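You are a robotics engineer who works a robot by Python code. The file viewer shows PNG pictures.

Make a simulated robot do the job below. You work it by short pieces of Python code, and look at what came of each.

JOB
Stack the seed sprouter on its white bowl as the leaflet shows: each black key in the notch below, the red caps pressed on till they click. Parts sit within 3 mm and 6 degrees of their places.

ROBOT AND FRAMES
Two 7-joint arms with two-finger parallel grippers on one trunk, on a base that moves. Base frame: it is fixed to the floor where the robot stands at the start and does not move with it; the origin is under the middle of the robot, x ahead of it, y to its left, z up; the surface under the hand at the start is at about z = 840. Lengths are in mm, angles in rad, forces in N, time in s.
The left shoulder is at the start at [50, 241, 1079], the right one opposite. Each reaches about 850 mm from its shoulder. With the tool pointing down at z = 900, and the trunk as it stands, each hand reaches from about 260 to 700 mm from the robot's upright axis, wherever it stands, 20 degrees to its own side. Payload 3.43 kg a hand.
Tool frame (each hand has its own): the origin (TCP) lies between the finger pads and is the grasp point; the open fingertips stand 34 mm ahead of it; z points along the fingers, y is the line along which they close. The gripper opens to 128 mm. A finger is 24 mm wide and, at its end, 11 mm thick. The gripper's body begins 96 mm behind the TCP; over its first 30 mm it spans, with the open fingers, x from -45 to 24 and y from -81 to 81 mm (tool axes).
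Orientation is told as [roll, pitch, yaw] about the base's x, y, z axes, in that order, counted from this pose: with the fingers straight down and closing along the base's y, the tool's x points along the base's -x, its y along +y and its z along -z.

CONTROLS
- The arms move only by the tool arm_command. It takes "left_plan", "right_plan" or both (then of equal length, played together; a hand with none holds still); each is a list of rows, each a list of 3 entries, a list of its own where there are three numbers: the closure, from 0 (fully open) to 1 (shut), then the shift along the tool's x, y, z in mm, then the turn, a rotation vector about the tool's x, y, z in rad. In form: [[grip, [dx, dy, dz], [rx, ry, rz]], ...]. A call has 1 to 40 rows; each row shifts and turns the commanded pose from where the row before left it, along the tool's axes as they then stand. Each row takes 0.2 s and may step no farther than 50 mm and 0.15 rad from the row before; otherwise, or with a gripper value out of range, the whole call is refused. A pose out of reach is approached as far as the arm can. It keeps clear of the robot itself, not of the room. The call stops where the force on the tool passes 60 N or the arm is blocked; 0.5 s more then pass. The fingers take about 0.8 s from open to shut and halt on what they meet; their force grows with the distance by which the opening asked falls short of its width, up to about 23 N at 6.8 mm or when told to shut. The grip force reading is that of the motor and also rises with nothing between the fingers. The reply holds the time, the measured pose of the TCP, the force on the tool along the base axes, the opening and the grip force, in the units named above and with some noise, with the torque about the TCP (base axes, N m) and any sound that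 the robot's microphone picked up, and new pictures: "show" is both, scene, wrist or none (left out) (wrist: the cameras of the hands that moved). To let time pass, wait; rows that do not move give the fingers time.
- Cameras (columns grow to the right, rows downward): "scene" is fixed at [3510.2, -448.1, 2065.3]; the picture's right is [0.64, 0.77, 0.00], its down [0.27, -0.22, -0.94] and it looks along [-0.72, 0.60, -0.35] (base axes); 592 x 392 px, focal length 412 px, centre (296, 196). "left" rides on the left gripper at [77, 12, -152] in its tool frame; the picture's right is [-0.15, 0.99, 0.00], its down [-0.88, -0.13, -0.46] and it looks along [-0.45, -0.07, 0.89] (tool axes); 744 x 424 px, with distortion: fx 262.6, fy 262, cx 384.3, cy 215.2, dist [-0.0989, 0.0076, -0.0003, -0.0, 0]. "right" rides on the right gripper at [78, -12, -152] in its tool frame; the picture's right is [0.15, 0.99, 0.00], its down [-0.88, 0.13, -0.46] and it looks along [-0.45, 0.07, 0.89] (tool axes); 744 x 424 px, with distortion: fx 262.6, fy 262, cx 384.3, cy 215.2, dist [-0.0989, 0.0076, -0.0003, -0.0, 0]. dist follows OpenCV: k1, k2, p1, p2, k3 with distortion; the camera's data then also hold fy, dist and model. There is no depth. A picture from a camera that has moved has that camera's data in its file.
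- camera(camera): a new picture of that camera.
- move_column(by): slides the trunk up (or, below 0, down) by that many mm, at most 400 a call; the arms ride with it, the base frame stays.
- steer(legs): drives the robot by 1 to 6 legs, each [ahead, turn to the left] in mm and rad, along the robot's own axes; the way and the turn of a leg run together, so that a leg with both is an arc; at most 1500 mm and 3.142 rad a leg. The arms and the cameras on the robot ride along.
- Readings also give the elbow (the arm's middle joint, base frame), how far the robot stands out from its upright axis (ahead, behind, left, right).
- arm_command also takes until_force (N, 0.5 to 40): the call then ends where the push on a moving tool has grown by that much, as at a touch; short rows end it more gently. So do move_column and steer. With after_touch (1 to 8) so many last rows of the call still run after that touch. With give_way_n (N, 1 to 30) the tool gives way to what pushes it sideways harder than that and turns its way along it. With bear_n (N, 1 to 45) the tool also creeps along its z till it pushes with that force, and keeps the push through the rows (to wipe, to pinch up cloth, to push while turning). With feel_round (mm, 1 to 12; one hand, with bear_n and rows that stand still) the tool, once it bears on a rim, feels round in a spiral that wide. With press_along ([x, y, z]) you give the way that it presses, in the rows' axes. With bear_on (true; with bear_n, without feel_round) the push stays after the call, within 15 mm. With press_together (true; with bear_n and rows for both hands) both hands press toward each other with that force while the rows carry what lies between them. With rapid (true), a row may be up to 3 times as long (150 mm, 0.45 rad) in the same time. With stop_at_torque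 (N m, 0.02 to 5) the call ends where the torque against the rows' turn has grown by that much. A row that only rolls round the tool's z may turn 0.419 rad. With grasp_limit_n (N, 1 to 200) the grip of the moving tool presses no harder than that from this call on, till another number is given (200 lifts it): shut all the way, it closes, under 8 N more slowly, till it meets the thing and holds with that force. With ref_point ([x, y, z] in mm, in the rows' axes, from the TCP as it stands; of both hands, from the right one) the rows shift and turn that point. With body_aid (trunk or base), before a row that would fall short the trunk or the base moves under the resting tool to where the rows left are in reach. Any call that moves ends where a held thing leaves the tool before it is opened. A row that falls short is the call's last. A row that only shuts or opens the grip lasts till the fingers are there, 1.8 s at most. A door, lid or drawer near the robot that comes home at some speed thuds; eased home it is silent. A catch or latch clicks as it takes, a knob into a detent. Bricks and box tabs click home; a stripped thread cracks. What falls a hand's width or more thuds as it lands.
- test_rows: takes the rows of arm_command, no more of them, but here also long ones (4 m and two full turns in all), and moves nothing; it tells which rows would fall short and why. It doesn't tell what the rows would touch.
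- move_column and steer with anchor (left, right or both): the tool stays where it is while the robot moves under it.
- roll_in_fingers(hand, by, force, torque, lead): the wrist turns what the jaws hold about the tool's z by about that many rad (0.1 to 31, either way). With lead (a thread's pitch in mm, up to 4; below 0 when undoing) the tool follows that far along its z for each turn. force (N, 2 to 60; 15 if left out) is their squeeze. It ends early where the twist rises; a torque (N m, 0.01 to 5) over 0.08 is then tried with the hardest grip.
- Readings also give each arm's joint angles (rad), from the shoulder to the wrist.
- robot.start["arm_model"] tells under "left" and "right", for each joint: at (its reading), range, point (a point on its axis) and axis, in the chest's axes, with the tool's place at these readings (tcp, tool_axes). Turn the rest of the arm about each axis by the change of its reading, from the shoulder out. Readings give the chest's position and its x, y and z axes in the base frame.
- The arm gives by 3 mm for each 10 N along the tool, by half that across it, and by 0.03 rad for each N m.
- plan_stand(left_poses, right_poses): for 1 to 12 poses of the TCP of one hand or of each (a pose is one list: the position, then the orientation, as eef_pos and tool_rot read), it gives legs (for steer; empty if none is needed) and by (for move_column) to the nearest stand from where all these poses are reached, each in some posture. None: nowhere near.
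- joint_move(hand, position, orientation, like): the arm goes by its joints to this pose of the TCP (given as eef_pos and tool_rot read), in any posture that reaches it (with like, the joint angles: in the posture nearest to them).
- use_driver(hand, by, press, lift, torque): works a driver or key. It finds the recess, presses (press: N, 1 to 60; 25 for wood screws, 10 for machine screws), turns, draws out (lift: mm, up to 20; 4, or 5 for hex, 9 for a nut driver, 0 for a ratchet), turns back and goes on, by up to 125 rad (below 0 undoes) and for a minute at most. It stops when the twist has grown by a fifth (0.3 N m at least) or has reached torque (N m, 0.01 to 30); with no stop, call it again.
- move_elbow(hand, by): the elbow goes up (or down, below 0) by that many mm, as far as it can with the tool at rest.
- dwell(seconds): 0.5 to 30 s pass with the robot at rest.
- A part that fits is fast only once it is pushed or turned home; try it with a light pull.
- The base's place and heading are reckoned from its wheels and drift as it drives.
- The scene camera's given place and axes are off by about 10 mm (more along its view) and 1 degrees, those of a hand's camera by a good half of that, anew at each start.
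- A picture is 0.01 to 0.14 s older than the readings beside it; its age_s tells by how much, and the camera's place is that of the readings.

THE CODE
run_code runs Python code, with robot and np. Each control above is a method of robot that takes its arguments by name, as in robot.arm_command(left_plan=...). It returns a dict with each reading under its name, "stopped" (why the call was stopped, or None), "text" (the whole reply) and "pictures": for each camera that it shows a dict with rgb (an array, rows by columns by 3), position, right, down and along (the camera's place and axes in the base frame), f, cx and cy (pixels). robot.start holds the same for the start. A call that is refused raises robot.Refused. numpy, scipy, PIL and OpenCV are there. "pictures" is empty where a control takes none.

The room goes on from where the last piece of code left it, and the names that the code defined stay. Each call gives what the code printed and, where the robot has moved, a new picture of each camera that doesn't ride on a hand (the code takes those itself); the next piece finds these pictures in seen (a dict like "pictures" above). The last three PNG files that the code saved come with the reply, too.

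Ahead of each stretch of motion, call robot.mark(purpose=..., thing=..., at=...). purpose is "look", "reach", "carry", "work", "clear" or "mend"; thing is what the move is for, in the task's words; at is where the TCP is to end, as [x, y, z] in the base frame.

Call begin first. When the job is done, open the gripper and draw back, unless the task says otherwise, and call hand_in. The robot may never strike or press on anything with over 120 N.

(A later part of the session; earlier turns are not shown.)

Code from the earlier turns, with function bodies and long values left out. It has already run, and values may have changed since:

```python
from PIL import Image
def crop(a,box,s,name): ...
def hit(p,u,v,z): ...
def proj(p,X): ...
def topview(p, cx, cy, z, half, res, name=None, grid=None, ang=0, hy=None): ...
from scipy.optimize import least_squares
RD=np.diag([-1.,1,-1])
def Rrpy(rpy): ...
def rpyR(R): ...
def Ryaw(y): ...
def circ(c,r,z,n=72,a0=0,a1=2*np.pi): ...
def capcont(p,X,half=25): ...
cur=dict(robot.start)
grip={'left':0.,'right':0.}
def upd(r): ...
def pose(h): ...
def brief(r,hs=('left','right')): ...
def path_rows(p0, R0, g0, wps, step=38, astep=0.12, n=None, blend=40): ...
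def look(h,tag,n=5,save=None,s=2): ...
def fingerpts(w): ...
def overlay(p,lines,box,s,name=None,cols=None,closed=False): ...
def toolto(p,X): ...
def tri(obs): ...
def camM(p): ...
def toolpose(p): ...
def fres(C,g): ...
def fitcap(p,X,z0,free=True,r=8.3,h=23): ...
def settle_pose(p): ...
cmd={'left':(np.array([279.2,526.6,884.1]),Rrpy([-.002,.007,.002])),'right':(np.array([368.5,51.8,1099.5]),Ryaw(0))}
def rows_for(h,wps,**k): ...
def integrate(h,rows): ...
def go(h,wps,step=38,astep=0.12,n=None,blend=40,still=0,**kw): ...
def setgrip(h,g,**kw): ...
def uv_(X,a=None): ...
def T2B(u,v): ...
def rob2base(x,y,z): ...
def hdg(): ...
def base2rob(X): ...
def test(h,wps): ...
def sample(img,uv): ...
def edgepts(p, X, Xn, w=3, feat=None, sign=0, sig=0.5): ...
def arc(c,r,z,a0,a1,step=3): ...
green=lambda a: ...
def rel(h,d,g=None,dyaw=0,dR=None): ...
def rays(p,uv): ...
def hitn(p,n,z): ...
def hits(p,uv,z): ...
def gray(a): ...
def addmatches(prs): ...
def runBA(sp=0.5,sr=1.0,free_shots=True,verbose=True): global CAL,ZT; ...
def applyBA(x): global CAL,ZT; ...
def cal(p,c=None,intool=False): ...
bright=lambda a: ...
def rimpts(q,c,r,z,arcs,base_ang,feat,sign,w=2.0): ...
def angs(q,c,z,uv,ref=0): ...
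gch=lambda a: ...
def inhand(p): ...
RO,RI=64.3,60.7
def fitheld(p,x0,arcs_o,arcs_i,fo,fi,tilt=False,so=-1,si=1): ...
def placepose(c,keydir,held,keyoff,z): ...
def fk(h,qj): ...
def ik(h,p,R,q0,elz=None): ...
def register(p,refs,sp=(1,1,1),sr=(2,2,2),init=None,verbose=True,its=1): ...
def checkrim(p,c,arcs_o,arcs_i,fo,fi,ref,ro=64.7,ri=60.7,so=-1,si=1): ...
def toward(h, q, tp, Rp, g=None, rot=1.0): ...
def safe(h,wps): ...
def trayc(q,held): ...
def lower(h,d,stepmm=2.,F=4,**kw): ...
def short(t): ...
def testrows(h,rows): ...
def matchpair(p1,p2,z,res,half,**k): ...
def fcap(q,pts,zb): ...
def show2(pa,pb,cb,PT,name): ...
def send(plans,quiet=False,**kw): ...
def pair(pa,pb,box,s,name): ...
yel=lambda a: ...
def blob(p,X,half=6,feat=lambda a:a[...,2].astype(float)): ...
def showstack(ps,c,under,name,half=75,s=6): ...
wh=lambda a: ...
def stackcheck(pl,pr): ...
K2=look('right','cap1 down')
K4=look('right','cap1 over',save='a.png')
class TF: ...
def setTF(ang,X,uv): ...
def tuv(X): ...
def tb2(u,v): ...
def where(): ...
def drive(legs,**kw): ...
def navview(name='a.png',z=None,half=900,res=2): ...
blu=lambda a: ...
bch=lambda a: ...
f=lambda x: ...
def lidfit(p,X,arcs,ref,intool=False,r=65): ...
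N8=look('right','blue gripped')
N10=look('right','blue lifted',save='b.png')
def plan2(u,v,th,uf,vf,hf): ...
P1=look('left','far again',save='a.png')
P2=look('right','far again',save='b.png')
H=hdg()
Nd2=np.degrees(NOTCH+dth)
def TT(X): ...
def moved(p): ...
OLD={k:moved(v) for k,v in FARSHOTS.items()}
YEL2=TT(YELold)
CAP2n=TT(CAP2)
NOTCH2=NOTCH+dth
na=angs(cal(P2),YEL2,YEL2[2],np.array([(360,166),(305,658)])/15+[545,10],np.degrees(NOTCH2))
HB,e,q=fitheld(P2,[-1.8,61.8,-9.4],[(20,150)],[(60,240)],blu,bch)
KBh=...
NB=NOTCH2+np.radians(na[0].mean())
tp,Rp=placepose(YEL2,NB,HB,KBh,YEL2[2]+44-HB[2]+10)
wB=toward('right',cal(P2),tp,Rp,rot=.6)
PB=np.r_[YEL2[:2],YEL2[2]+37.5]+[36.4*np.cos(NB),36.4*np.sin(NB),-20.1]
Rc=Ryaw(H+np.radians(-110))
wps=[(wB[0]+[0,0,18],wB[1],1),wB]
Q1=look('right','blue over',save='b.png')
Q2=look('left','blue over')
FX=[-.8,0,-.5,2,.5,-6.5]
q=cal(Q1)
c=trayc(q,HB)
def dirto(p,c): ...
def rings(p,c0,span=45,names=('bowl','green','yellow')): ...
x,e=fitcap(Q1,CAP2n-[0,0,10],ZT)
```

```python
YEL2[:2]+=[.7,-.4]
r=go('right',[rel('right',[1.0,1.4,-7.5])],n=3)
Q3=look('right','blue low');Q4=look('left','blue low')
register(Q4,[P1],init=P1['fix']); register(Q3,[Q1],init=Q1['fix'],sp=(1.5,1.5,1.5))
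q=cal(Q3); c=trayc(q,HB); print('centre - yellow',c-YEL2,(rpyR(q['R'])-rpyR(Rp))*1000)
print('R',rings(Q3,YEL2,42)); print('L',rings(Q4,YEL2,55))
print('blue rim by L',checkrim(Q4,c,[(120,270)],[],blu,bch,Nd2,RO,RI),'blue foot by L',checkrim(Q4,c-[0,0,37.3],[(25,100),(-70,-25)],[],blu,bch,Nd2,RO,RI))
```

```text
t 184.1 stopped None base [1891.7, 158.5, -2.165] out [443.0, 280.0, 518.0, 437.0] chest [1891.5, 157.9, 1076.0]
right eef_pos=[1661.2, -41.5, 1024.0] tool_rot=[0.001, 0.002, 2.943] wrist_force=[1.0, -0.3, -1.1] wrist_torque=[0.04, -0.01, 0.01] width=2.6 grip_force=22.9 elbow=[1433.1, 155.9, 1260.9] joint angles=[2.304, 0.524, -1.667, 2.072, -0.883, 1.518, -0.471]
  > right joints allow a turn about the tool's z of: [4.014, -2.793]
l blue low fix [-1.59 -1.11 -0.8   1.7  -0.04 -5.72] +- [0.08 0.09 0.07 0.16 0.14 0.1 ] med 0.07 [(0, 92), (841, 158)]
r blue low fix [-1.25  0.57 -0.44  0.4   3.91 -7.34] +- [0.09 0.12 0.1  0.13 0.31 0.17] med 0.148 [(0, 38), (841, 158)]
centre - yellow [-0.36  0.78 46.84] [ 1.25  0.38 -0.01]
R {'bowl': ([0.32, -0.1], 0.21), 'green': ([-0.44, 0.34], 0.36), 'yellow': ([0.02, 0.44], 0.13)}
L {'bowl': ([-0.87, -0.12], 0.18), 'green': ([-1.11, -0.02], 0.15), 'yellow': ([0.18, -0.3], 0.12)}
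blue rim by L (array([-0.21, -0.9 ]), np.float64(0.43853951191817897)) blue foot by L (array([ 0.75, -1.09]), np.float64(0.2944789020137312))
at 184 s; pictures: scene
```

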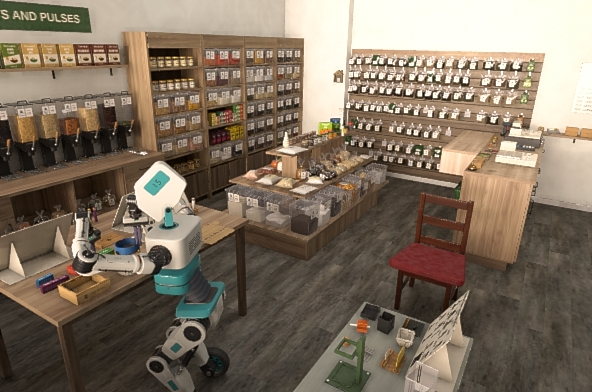

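```python
r=lower('right',15,stepmm=1.5,F=4)
Q5=look('right','blue seated');Q6=look('left','blue seated')
register(Q6,[P1],init=P1['fix']); register(Q5,[Q1,Q3],init=Q1['fix'],sp=(1.5,1.5,1.5))
q=cal(Q5); c=trayc(q,HB); print('centre - yellow',c-YEL2,(rpyR(q['R'])-rpyR(Rp))*1000)
print('R',rings(Q5,YEL2,42,('bowl','green','yellow','blue'))); print('L',rings(Q6,YEL2,55))
print('blue foot by L',checkrim(Q6,YEL2,[(25,100),(-70,-25)],[],blu,bch,Nd2,RO,RI))
crop(Q6['rgb'],(30,130,250,310),6,'a.png')
```

```text
!! resync right [1659.12  -38.89 1006.97]
t 186.3 stopped stopped in row 8 (right hand): the force on the tool changed by as much as was asked; the commanded pose now lies on the row's line, as far along as the tool got base [1891.7, 158.5, -2.165] out [443.0, 280.0, 518.0, 438.0] chest [1891.6, 157.9, 1076.0]
right eef_pos=[1660.1, -42.0, 1014.9] tool_rot=[0.003, 0.0, 2.943] wrist_force=[0.5, -0.2, 0.6] wrist_torque=[0.05, 0.05, 0.03] width=2.6 grip_force=22.9 elbow=[1429.6, 153.6, 1260.2] joint angles=[2.29, 0.525, -1.676, 2.089, -0.902, 1.503, -0.463]
  > right joints allow a turn about the tool's z of: [4.014, -2.793]
  > stopped in row 8 (right hand): the force on the tool changed by as much as was asked; the commanded pose now lies on the row's line, as far along as the tool got
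l blue seated fix [-1.56 -1.24 -0.83  1.89 -0.08 -5.7 ] +- [0.08 0.09 0.08 0.16 0.15 0.1 ] med 0.065 [(0, 92), (841, 154)]
r blue seated fix [-0.55  1.65  0.16  1.88  3.78 -6.15] +- [0.06 0.08 0.07 0.09 0.22 0.13] med 0.136 [(0, 35), (841, 142), (0, 32), (841, 154)]
centre - yellow [-1.08  0.68 38.13] [ 1.88 -1.41  0.03]
R {'bowl': ([0.01, 0.27], 0.19), 'green': ([-0.64, 0.47], 0.48), 'yellow': ([-0.32, 1.02], 0.12), 'blue': ([-0.93, 0.46], 0.09)}
L {'bowl': ([-0.87, -0.21], 0.21), 'green': ([-1.17, 0.07], 0.25), 'yellow': ([-0.11, -0.05], 0.15)}
blue foot by L (array([-1.61,  0.29]), np.float64(0.19169678645782562))
at 186 s; pictures: scene, a.png
```

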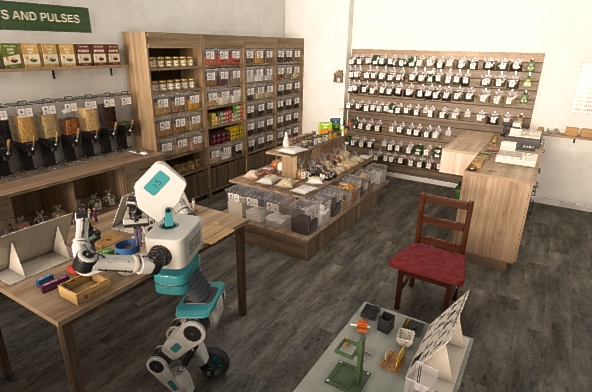

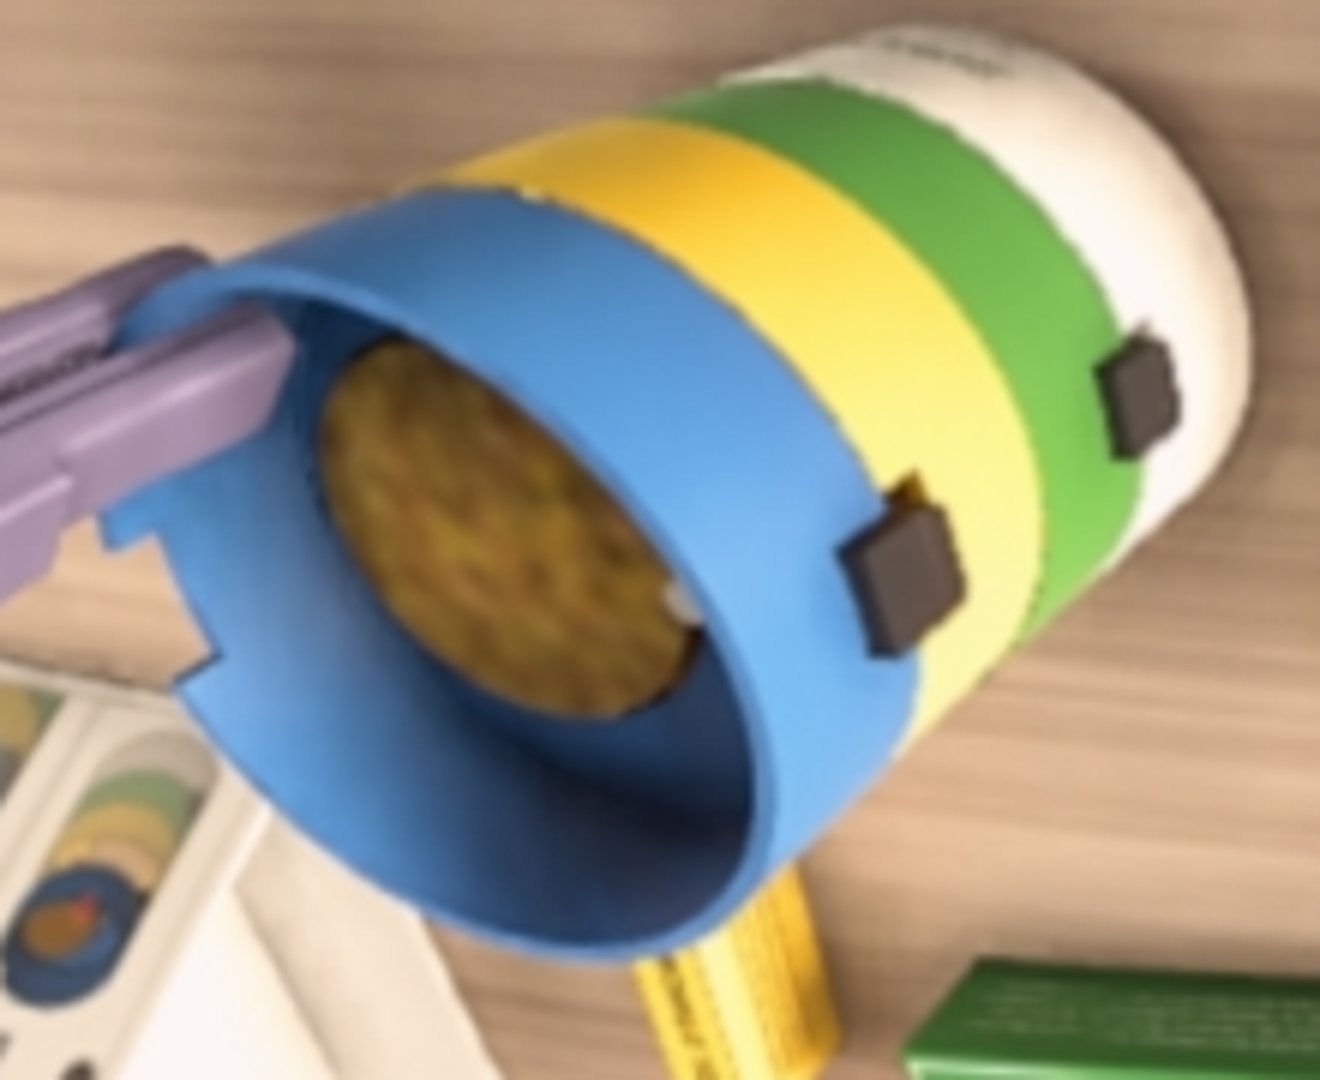

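```python
BLUE=np.r_[c[:2],1004.3]
robot.mark(purpose='clear',thing='blue tray',at=(cmd['right'][0]+[0,0,50]).tolist())
r=setgrip('right',.85,quiet=True)
Q7=look('right','blue released'); register(Q7,[Q1,Q3],init=Q1['fix'],sp=(1.5,1.5,1.5))
Rc=Ryaw(H+np.radians(-110)); t1=np.r_[CAP2n[:2]+[0,-1],935]
wps=[rel('right',[0,0,52],.85),(rob2base(450,-66,1066),Ryaw(H+np.radians(-90)),.8),(rob2base(595,-55,975),Rc,.75),(t1,Rc,.75)]
rows=rows_for('right',wps,step=32,blend=18); t=testrows('right',rows+[[.75,[0,0,49],[0,0,0]]]); print(t,len(rows)); assert 'every row' in t
robot.mark(purpose='reach',thing='red cap',at=[t1[0],t1[1],886])
r=send({'right':rows})
Q8=look('right','cap2 hover',save='a.png'); Q9=look('left','blue free'); register(Q9,[P1],init=P1['fix'])
q=cal(Q8); x,e=fitcap(Q8,CAP2n-[0,0,10],ZT); print(x,e,q['R'].T@(np.r_[x[:2],ZT]-q['tcp']),rpyR(q['R'])*1000)
topview(q,q['tcp'][0],q['tcp'][1],885,90,.25,'b.png',10,rpyR(q['R'])[2],90);
```

```text
r blue released fix [ 0.47 -0.24 -0.65  0.96  0.54 -6.82] +- [0.06 0.09 0.08 0.09 0.23 0.13] med 0.111 [(0, 36), (841, 128), (0, 33), (841, 134)]
every row is in reach 16
t 191.0 stopped None base [1891.7, 158.5, -2.165] out [689.0, 280.0, 518.0, 299.0] chest [1891.6, 157.8, 1075.6]
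right eef_pos=[1501.2, -325.3, 933.9] tool_rot=[-0.003, -0.004, 2.198] wrist_force=[0.1, 0.3, -0.5] wrist_torque=[-0.04, -0.05, -0.01] width=32.5 grip_force=0.0 elbow=[1554.0, -30.9, 1136.8] joint angles=[1.798, -0.159, -1.939, 0.344, -1.117, 1.653, -0.742]
  > right joints allow a turn about the tool's z of: [3.665, -2.269]
l blue free fix [-1.58 -1.1  -0.78  1.73 -0.07 -5.71] +- [0.08 0.09 0.07 0.15 0.14 0.1 ] med 0.058 [(0, 92), (841, 161)]
[1501.17 -330.24    8.33   21.65] 0.34624032763316376 [ 4.52  1.85 91.41] [  -1.27   -3.7  2196.28]
at 191 s; pictures: scene, a.png, b.png
```

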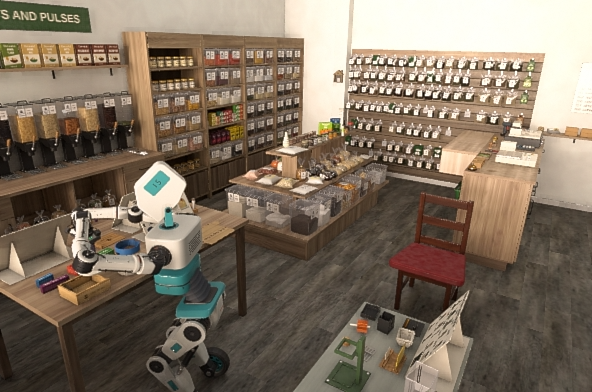

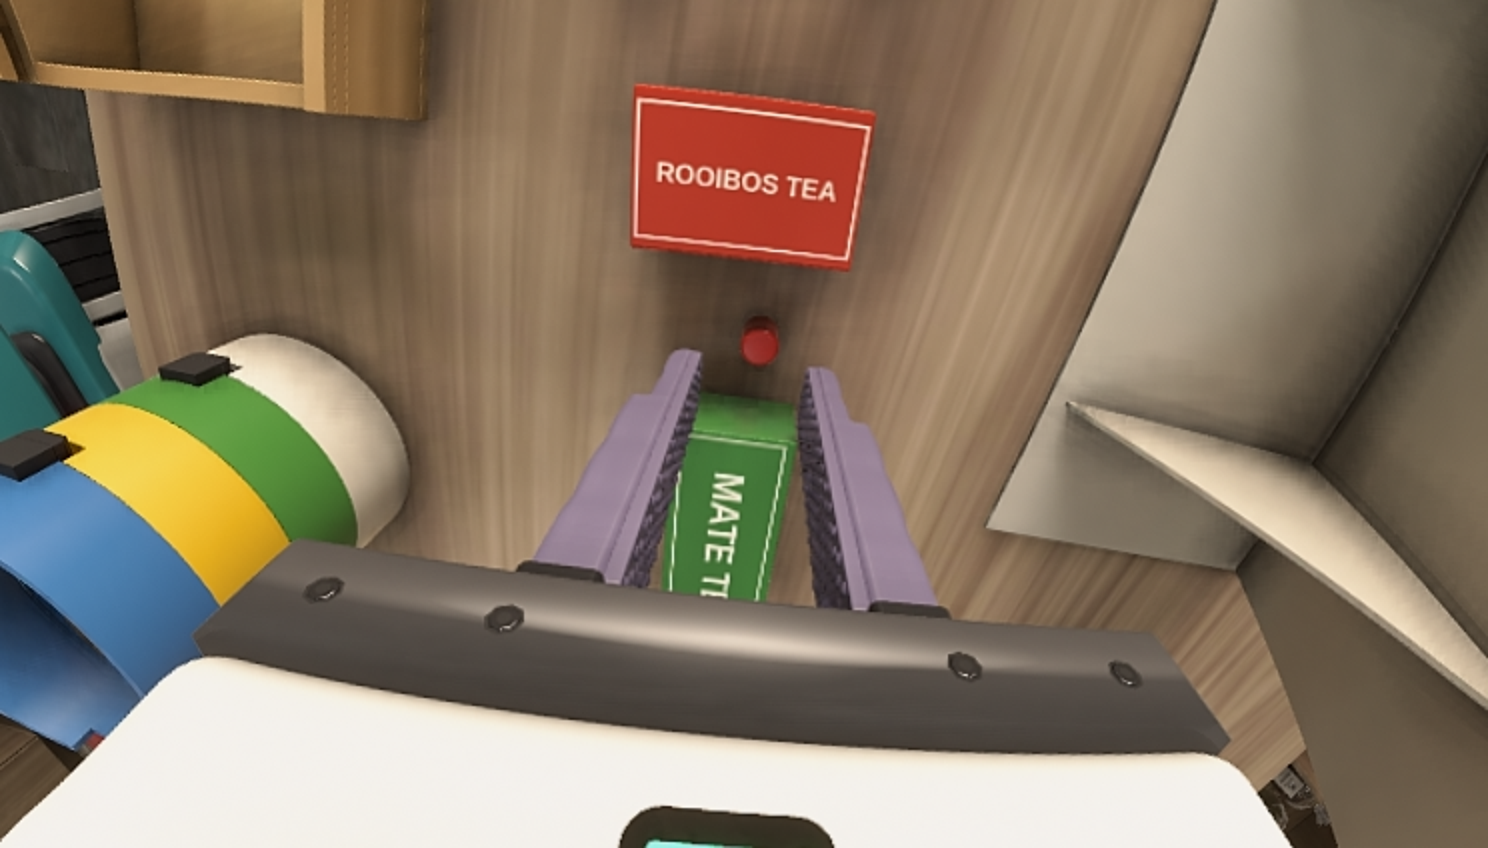

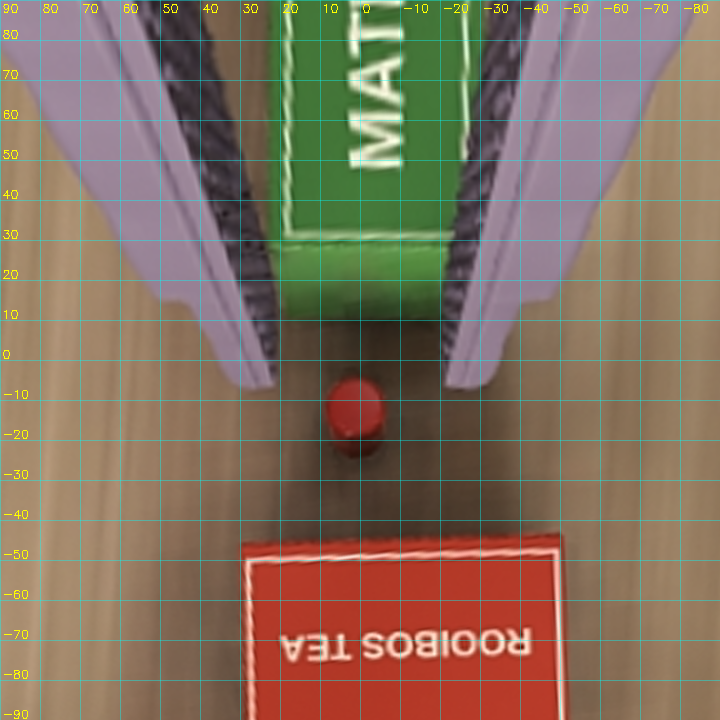

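```python
C2XY=x[:2].copy()
w=toward('right',q,np.r_[C2XY,885.8],Ryaw(rpyR(q['R'])[2]),.76,rot=.5); safe('right',[w])
r=go('right',[w],step=18)
Q10=look('right','cap2 down'); register(Q10,[Q8],sp=(1.5,1.5,1.5))
q=cal(Q10); x,e=fitcap(Q10,np.r_[C2XY,852],ZT); print(x,e,q['R'].T@(np.r_[x[:2],ZT]-q['tcp']),q['R'].T@(np.r_[C2XY,ZT]-q['tcp']),rpyR(q['R'])*1000)
pair(Q10,K2,(320,150,440,250),7,'a.png')
```

```text
t 192.5 stopped None base [1891.7, 158.5, -2.165] out [691.0, 280.0, 518.0, 299.0] chest [1891.5, 158.0, 1075.6]
right eef_pos=[1502.9, -328.6, 887.9] tool_rot=[-0.005, -0.009, 2.198] wrist_force=[-0.7, -0.5, 0.0] wrist_torque=[0.01, 0.02, 0.02] width=31.4 grip_force=0.0 elbow=[1552.4, -36.6, 1117.5] joint angles=[1.728, -0.152, -1.951, 0.382, -1.14, 1.576, -0.721]
  > right joints allow a turn about the tool's z of: [3.665, -2.269]
r cap2 down fix [-1.94 -0.24 -0.28  0.94  0.62  1.82] +- [0.08 0.12 0.06 0.93 0.38 0.44] med 0.229 [(841, 109)]
[1501.83 -331.23    8.24   23.41] 0.41140337254827625 [ 1.32  1.62 46.02] [ 0.13  1.57 46.03] [  -4.25   -8.91 2198.83]
at 193 s; pictures: scene, a.png
```

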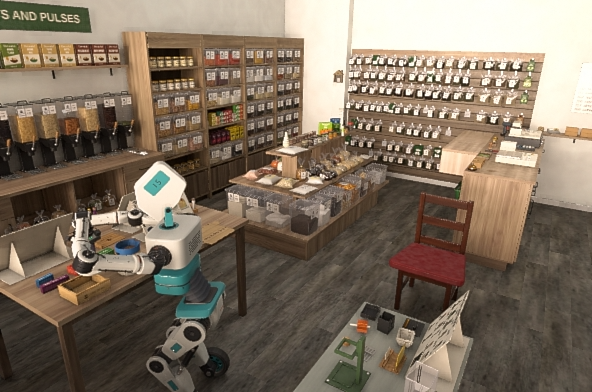

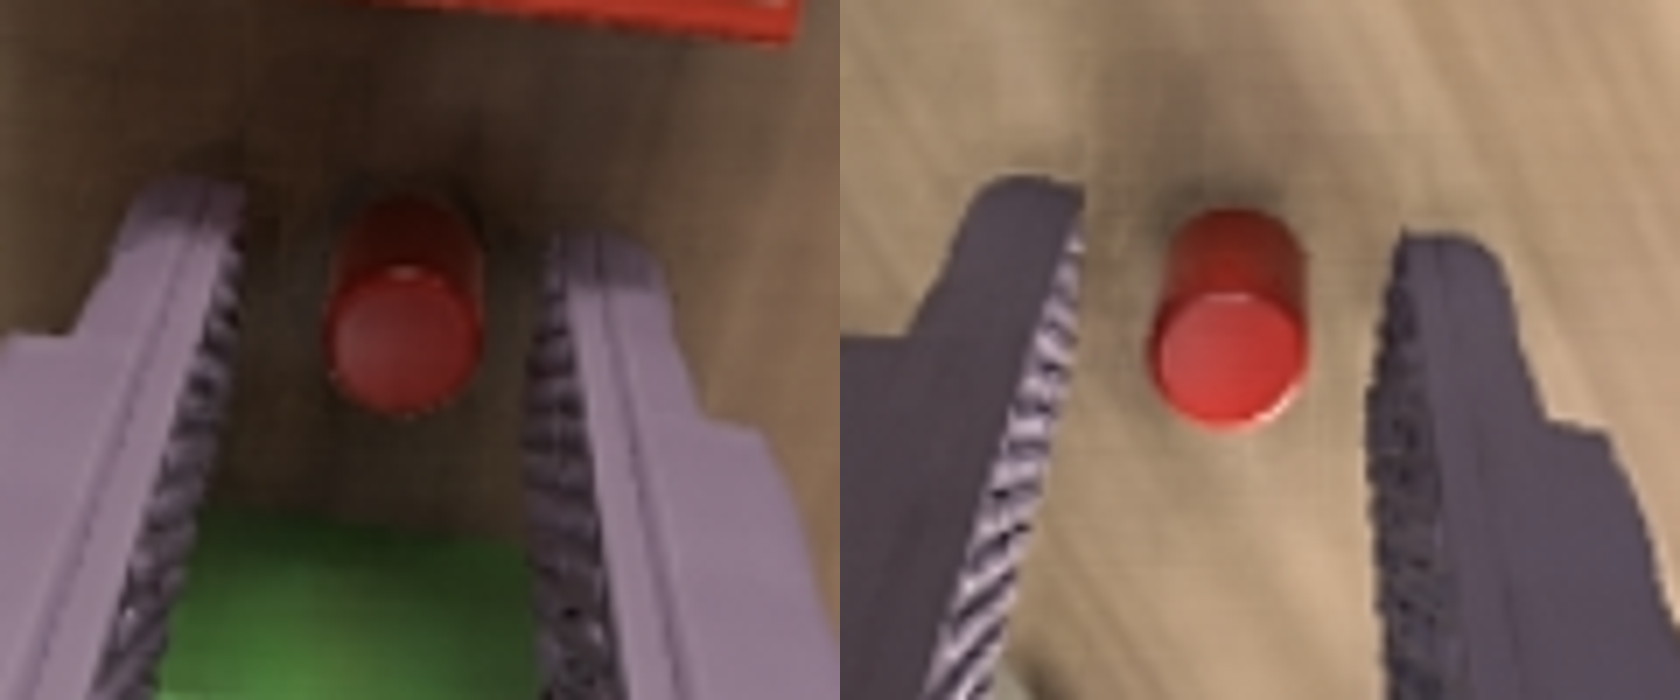

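```python
r=send({'right':[[.8,[.6,1.2,1.8],[0,0,0]],[1,[0,0,0],[0,0,0]]]})
Q11=look('right','cap2 gripped'); register(Q11,[Q10],init=Q10['fix'],sp=(1.5,1.5,1.5))
assert 14<cur['right_width']<17.5
q=cal(Q11); zb=ZT-q['tcp'][2]; x,e=fitcap(Q11,np.r_[C2XY,852],ZT); HC=RD@q['R'].T@(np.r_[x[:2],ZT]-q['tcp']); print(x,e,HC)
qb=cal(Q7); PB=BLUE+[36.4*np.cos(NB),36.4*np.sin(NB),-20.1]
uv=blob(qb,PB,half=7,feat=lambda a:a[...,0].astype(float)); print('post seen',hit(qb,*uv,PB[2]),PB)
Rq=Ryaw(NB+np.pi+.0065); t2=PB+[0,0,-zb+14]+[.8,-.3,0]
wps=[rel('right',[0,0,62]),(rob2base(585,-52,990),cmd['right'][1],1),(rob2base(480,-36,1072),Rq,1),(np.r_[t2[:2],1072],Rq,1),(t2,Rq,1)]
rows=rows_for('right',wps,step=30,blend=18); t=testrows('right',rows+[[1,[0,0,40],[0,0,0]]]); print(t,len(rows)); assert 'every row' in t
robot.mark(purpose='carry',thing='red cap',at=(t2-[0,0,14]).tolist())
r=send({'right':rows})
Q12=look('right','cap2 over',save='a.png'); Q13=look('left','watch cap2')
register(Q13,[P1],init=P1['fix']); register(Q12,[Q1,Q3,P2,P1,OLD['K7']],init=FX,sp=(1.5,1.5,1.5))
q=cal(Q12); cb=trayc(q,HC); print(cb-PB)
show2(Q12,Q13,cb,PB,'b.png')
```

```text
t 193.4 stopped None base [1891.7, 158.5, -2.165] out [691.0, 280.0, 518.0, 298.0] chest [1891.7, 158.0, 1075.6]
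right eef_pos=[1504.3, -330.5, 886.9] tool_rot=[0.004, -0.001, 2.199] wrist_force=[-0.4, -0.2, 0.8] wrist_torque=[0.0, 0.0, -0.01] width=15.9 grip_force=22.5 elbow=[1545.5, -31.5, 1117.5] joint angles=[1.733, -0.133, -1.953, 0.426, -1.143, 1.555, -0.7]
  > right joints allow a turn about the tool's z of: [3.665, -2.269]
r cap2 gripped fix [-1.04 -0.59  0.46  3.24  0.7   1.47] +- [0.06 0.09 0.06 0.8  0.34 0.33] med 0.159 [(841, 116)]
[1503.65 -331.51    8.67   25.93] 1.3126917554104016 [ -2.39  -0.39 -44.07]
post seen [1668.16 -131.86  984.2 ] [1668.4  -133.38  984.2 ]
every row is in reach 16
t 197.0 stopped None base [1891.7, 158.5, -2.165] out [443.0, 280.0, 518.0, 364.0] chest [1892.5, 158.7, 1077.0]
right eef_pos=[1669.6, -132.6, 1043.8] tool_rot=[-0.003, -0.006, 2.16] wrist_force=[-0.8, -0.7, 0.1] wrist_torque=[0.02, 0.0, -0.03] width=15.9 grip_force=22.6 elbow=[1484.0, 104.0, 1281.7] joint angles=[2.323, 0.272, -1.789, 1.681, -0.85, 1.525, 0.12]
  > right joints allow a turn about the tool's z of: [3.491, -3.316]
l watch cap2 fix [-1.6  -1.28 -0.94  1.95 -0.16 -5.79] +- [0.08 0.09 0.07 0.16 0.15 0.1 ] med 0.056 [(0, 92), (841, 162)]
r cap2 over fix [-1.52  1.27  0.32  5.32 -0.71 -7.9 ] +- [0.22 0.23 0.2  0.75 0.84 0.56] med 0.254 [(841, 43), (841, 43), (841, 29), (841, 53), (841, 7)]
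[ 1.39 -1.28 14.71]
at 197 s; pictures: scene, a.png, b.png
```

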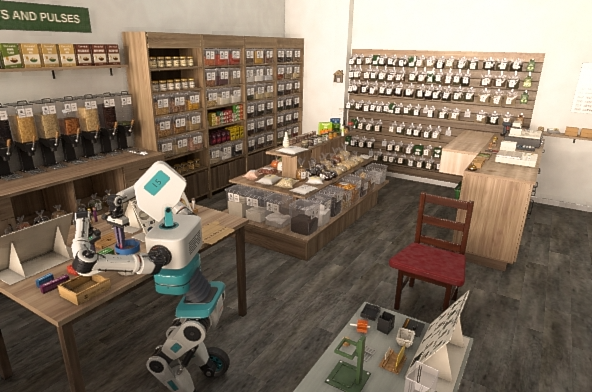

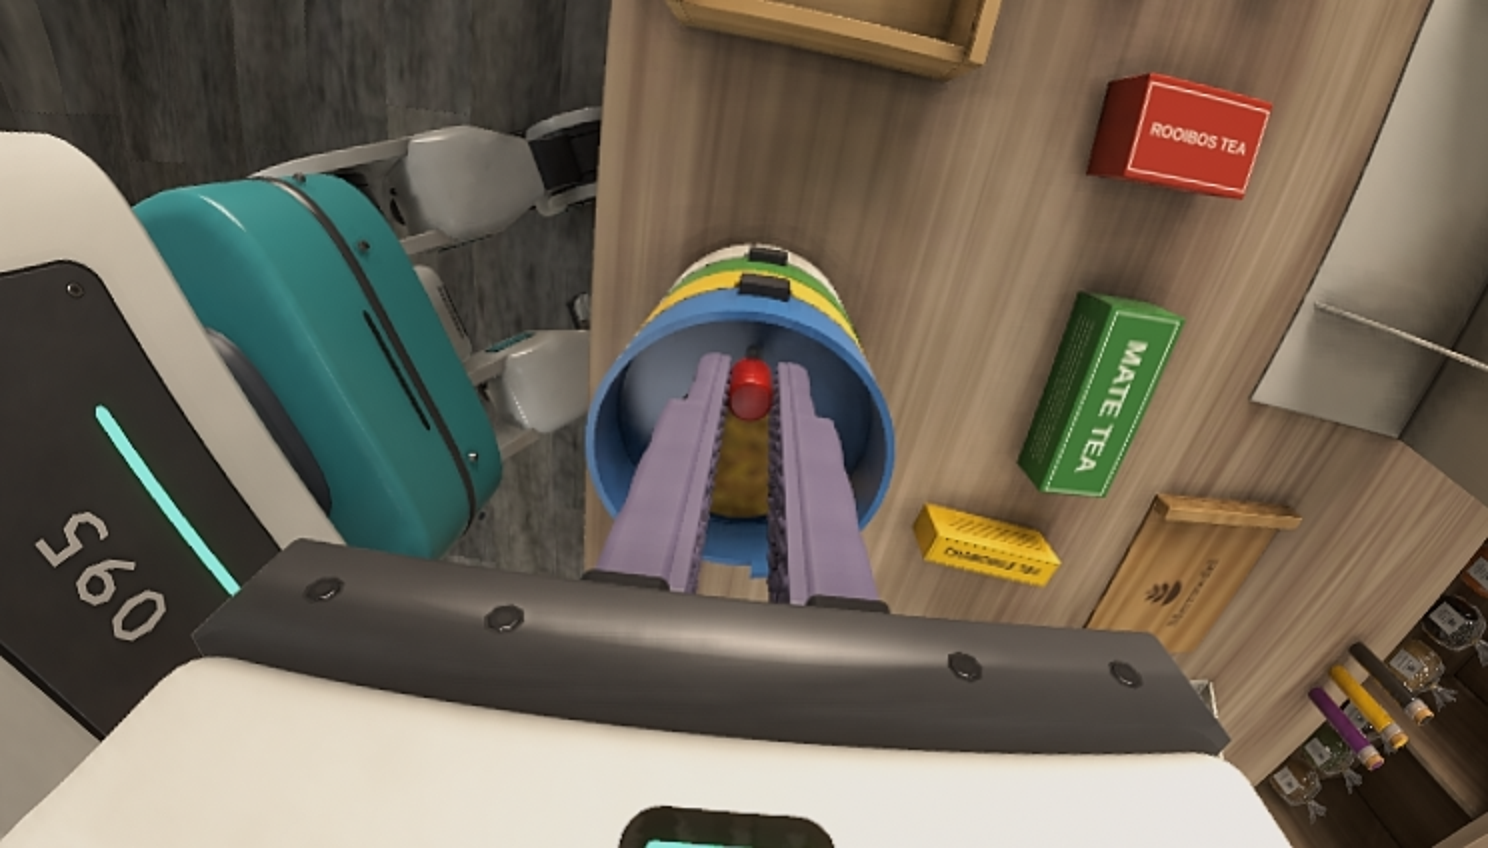

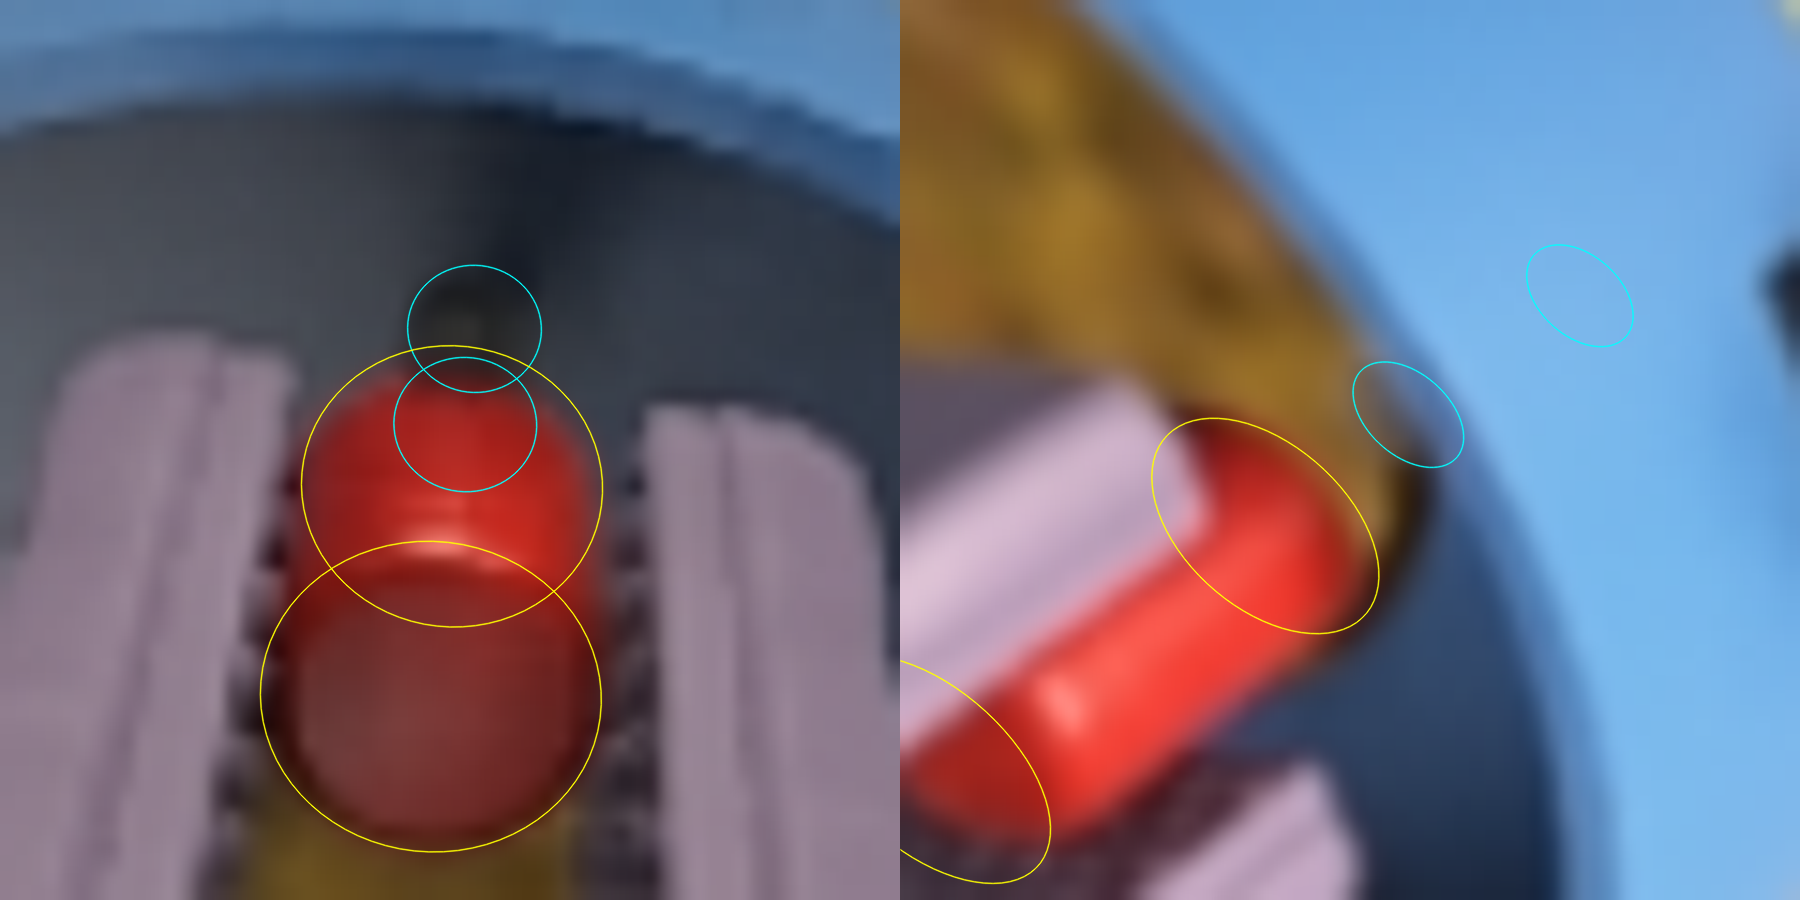

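```python
q=cal(Q12); Yd=np.degrees(rpyR(q['R'])[2])
B_=BLUE.copy()
for it in range(2): d,e=checkrim(Q12,B_,[(50,100),(-100,-50)],[(120,240)],blu,bch,Yd,RO,RI); B_[:2]+=d
print('rim',B_-BLUE,e)
print('rim by L',checkrim(Q13,BLUE,[(-200,-150),(-110,-40)],[],blu,bch,Nd2,RO,RI),checkrim(Q9,BLUE,[(-240,-195),(-160,-50)],[(30,90)],blu,bch,Nd2,RO,RI))
red=lambda a:a[...,0]-a[...,1]
for p,z in((K4,-44.3),(Q12,-44.1)):
    qi=inhand(p); X=np.array([-.5,0,z])
    for it in range(3):
        u1=rimpts(qi,X,8,z,[(110,250)],0,red,-1,w=3); u2=rimpts(qi,X,8,z+23.5,[(-50,50)],0,red,-1,w=3)
        s=least_squares(lambda y:np.r_[np.linalg.norm(hits(qi,u1,z)[:,:2]-y[:2],axis=1)-y[2],np.linalg.norm(hits(qi,u2,z+23.5)[:,:2]-y[:2],axis=1)-y[2]],[X[0],0,8],loss='soft_l1',f_scale=.2); X[:2]=s.x[:2]
    print(p['tag'],s.x,np.std(s.fun))
HC=np.array([X[0],X[1],-44.1]); PB2=PB+np.r_[(B_-BLUE)[:2],0]; cb=trayc(q,HC); print('cap - post',cb-PB2)
Qb=dict(Q12); Qb['rgb']=np.clip((Q12['rgb']/255.)**.6*420-40,0,255).astype(np.uint8)
u,v=proj(q,PB2)[0].astype(int); bx=(u-20,v-22,u+20,v+18)
Image.fromarray(np.hstack([overlay(cal(Qb),[],bx,20),overlay(cal(Qb),[circ(PB2,4.2,PB2[2]),circ(PB2,4.2,PB2[2]-16.5),circ(cb,7.9,cb[2])],bx,20,closed=True)])).save('a.png')
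```

```text
rim [0.37 0.12 0.  ] 0.23770823124162088
rim by L (array([-1.01,  0.36]), np.float64(0.7419420019106142)) (array([-0.58,  0.53]), np.float64(0.33643109120495696))
cap1 over [-0.29 -0.11  7.72] 0.5450590946006859
cap2 over [-0.62 -0.55  7.82] 0.1842698358773025
cap - post [ 0.17  0.17 14.69]
at 197 s; pictures: a.png
```

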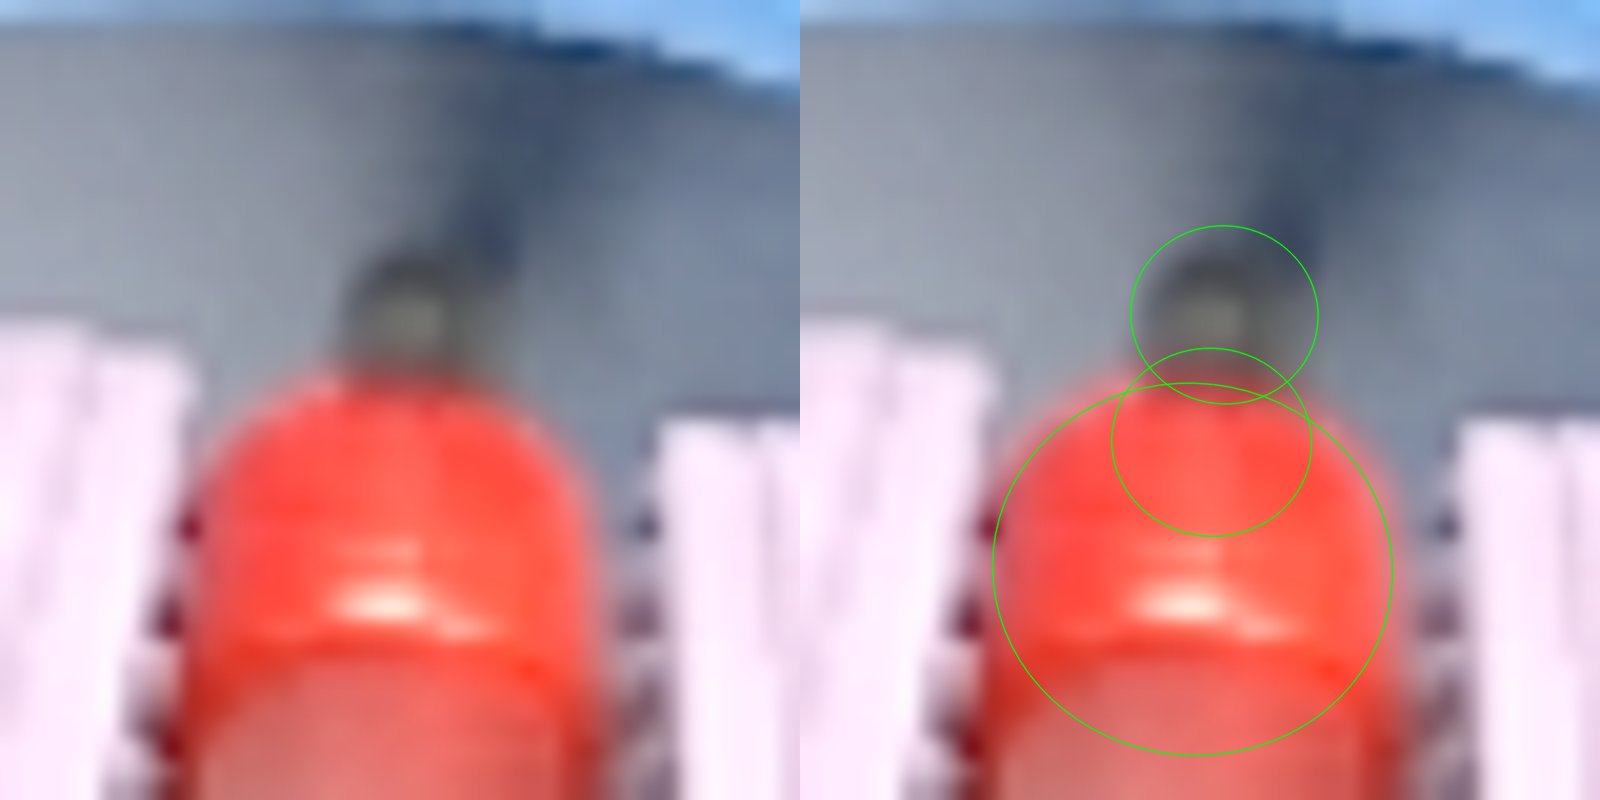

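```python
import inspect
print(cmd['right'], cmd['left'], grip)
print(pose('right'), pose('left'))
print(BLUE, YEL2, PB2, HC)
```

```text
(array([1669.2 , -133.68, 1042.28]), array([[ 0.55, -0.83,  0.  ],
       [-0.83, -0.55, -0.  ],
       [ 0.  ,  0.  , -1.  ]])) (array([1848.57, -287.85, 1040.  ]), array([[ 0.7 ,  0.72,  0.  ],
       [ 0.72, -0.7 ,  0.  ],
       [ 0.  ,  0.  , -1.  ]])) {'left': 1.0, 'right': 1.0}
(array([1669.6, -132.6, 1043.8]), array([[ 0.56, -0.83, -0.  ],
       [-0.83, -0.56,  0.01],
       [-0.01, -0.  , -1.  ]])) (array([1847. , -289. , 1042.4]), array([[ 0.7 ,  0.72,  0.  ],
       [ 0.72, -0.7 ,  0.  ],
       [ 0.  ,  0.  , -1.  ]]))
[1648.53 -102.88 1004.3 ] [1649.6  -103.56  966.5 ] [1668.78 -133.26  984.2 ] [ -0.62  -0.55 -44.1 ]
at 197 s; pictures: none, as the robot has not moved
```

```python
p=look('right','Q13',save='a.png')
r=robot.camera(camera='scene'); 
Image.fromarray(r['pictures']['scene']['rgb']).resize((1184,784),Image.BICUBIC).save('b.png')
p=look('left','P3',save='c.png')
```

```text
at 197 s; pictures: a.png, b.png, c.png
```

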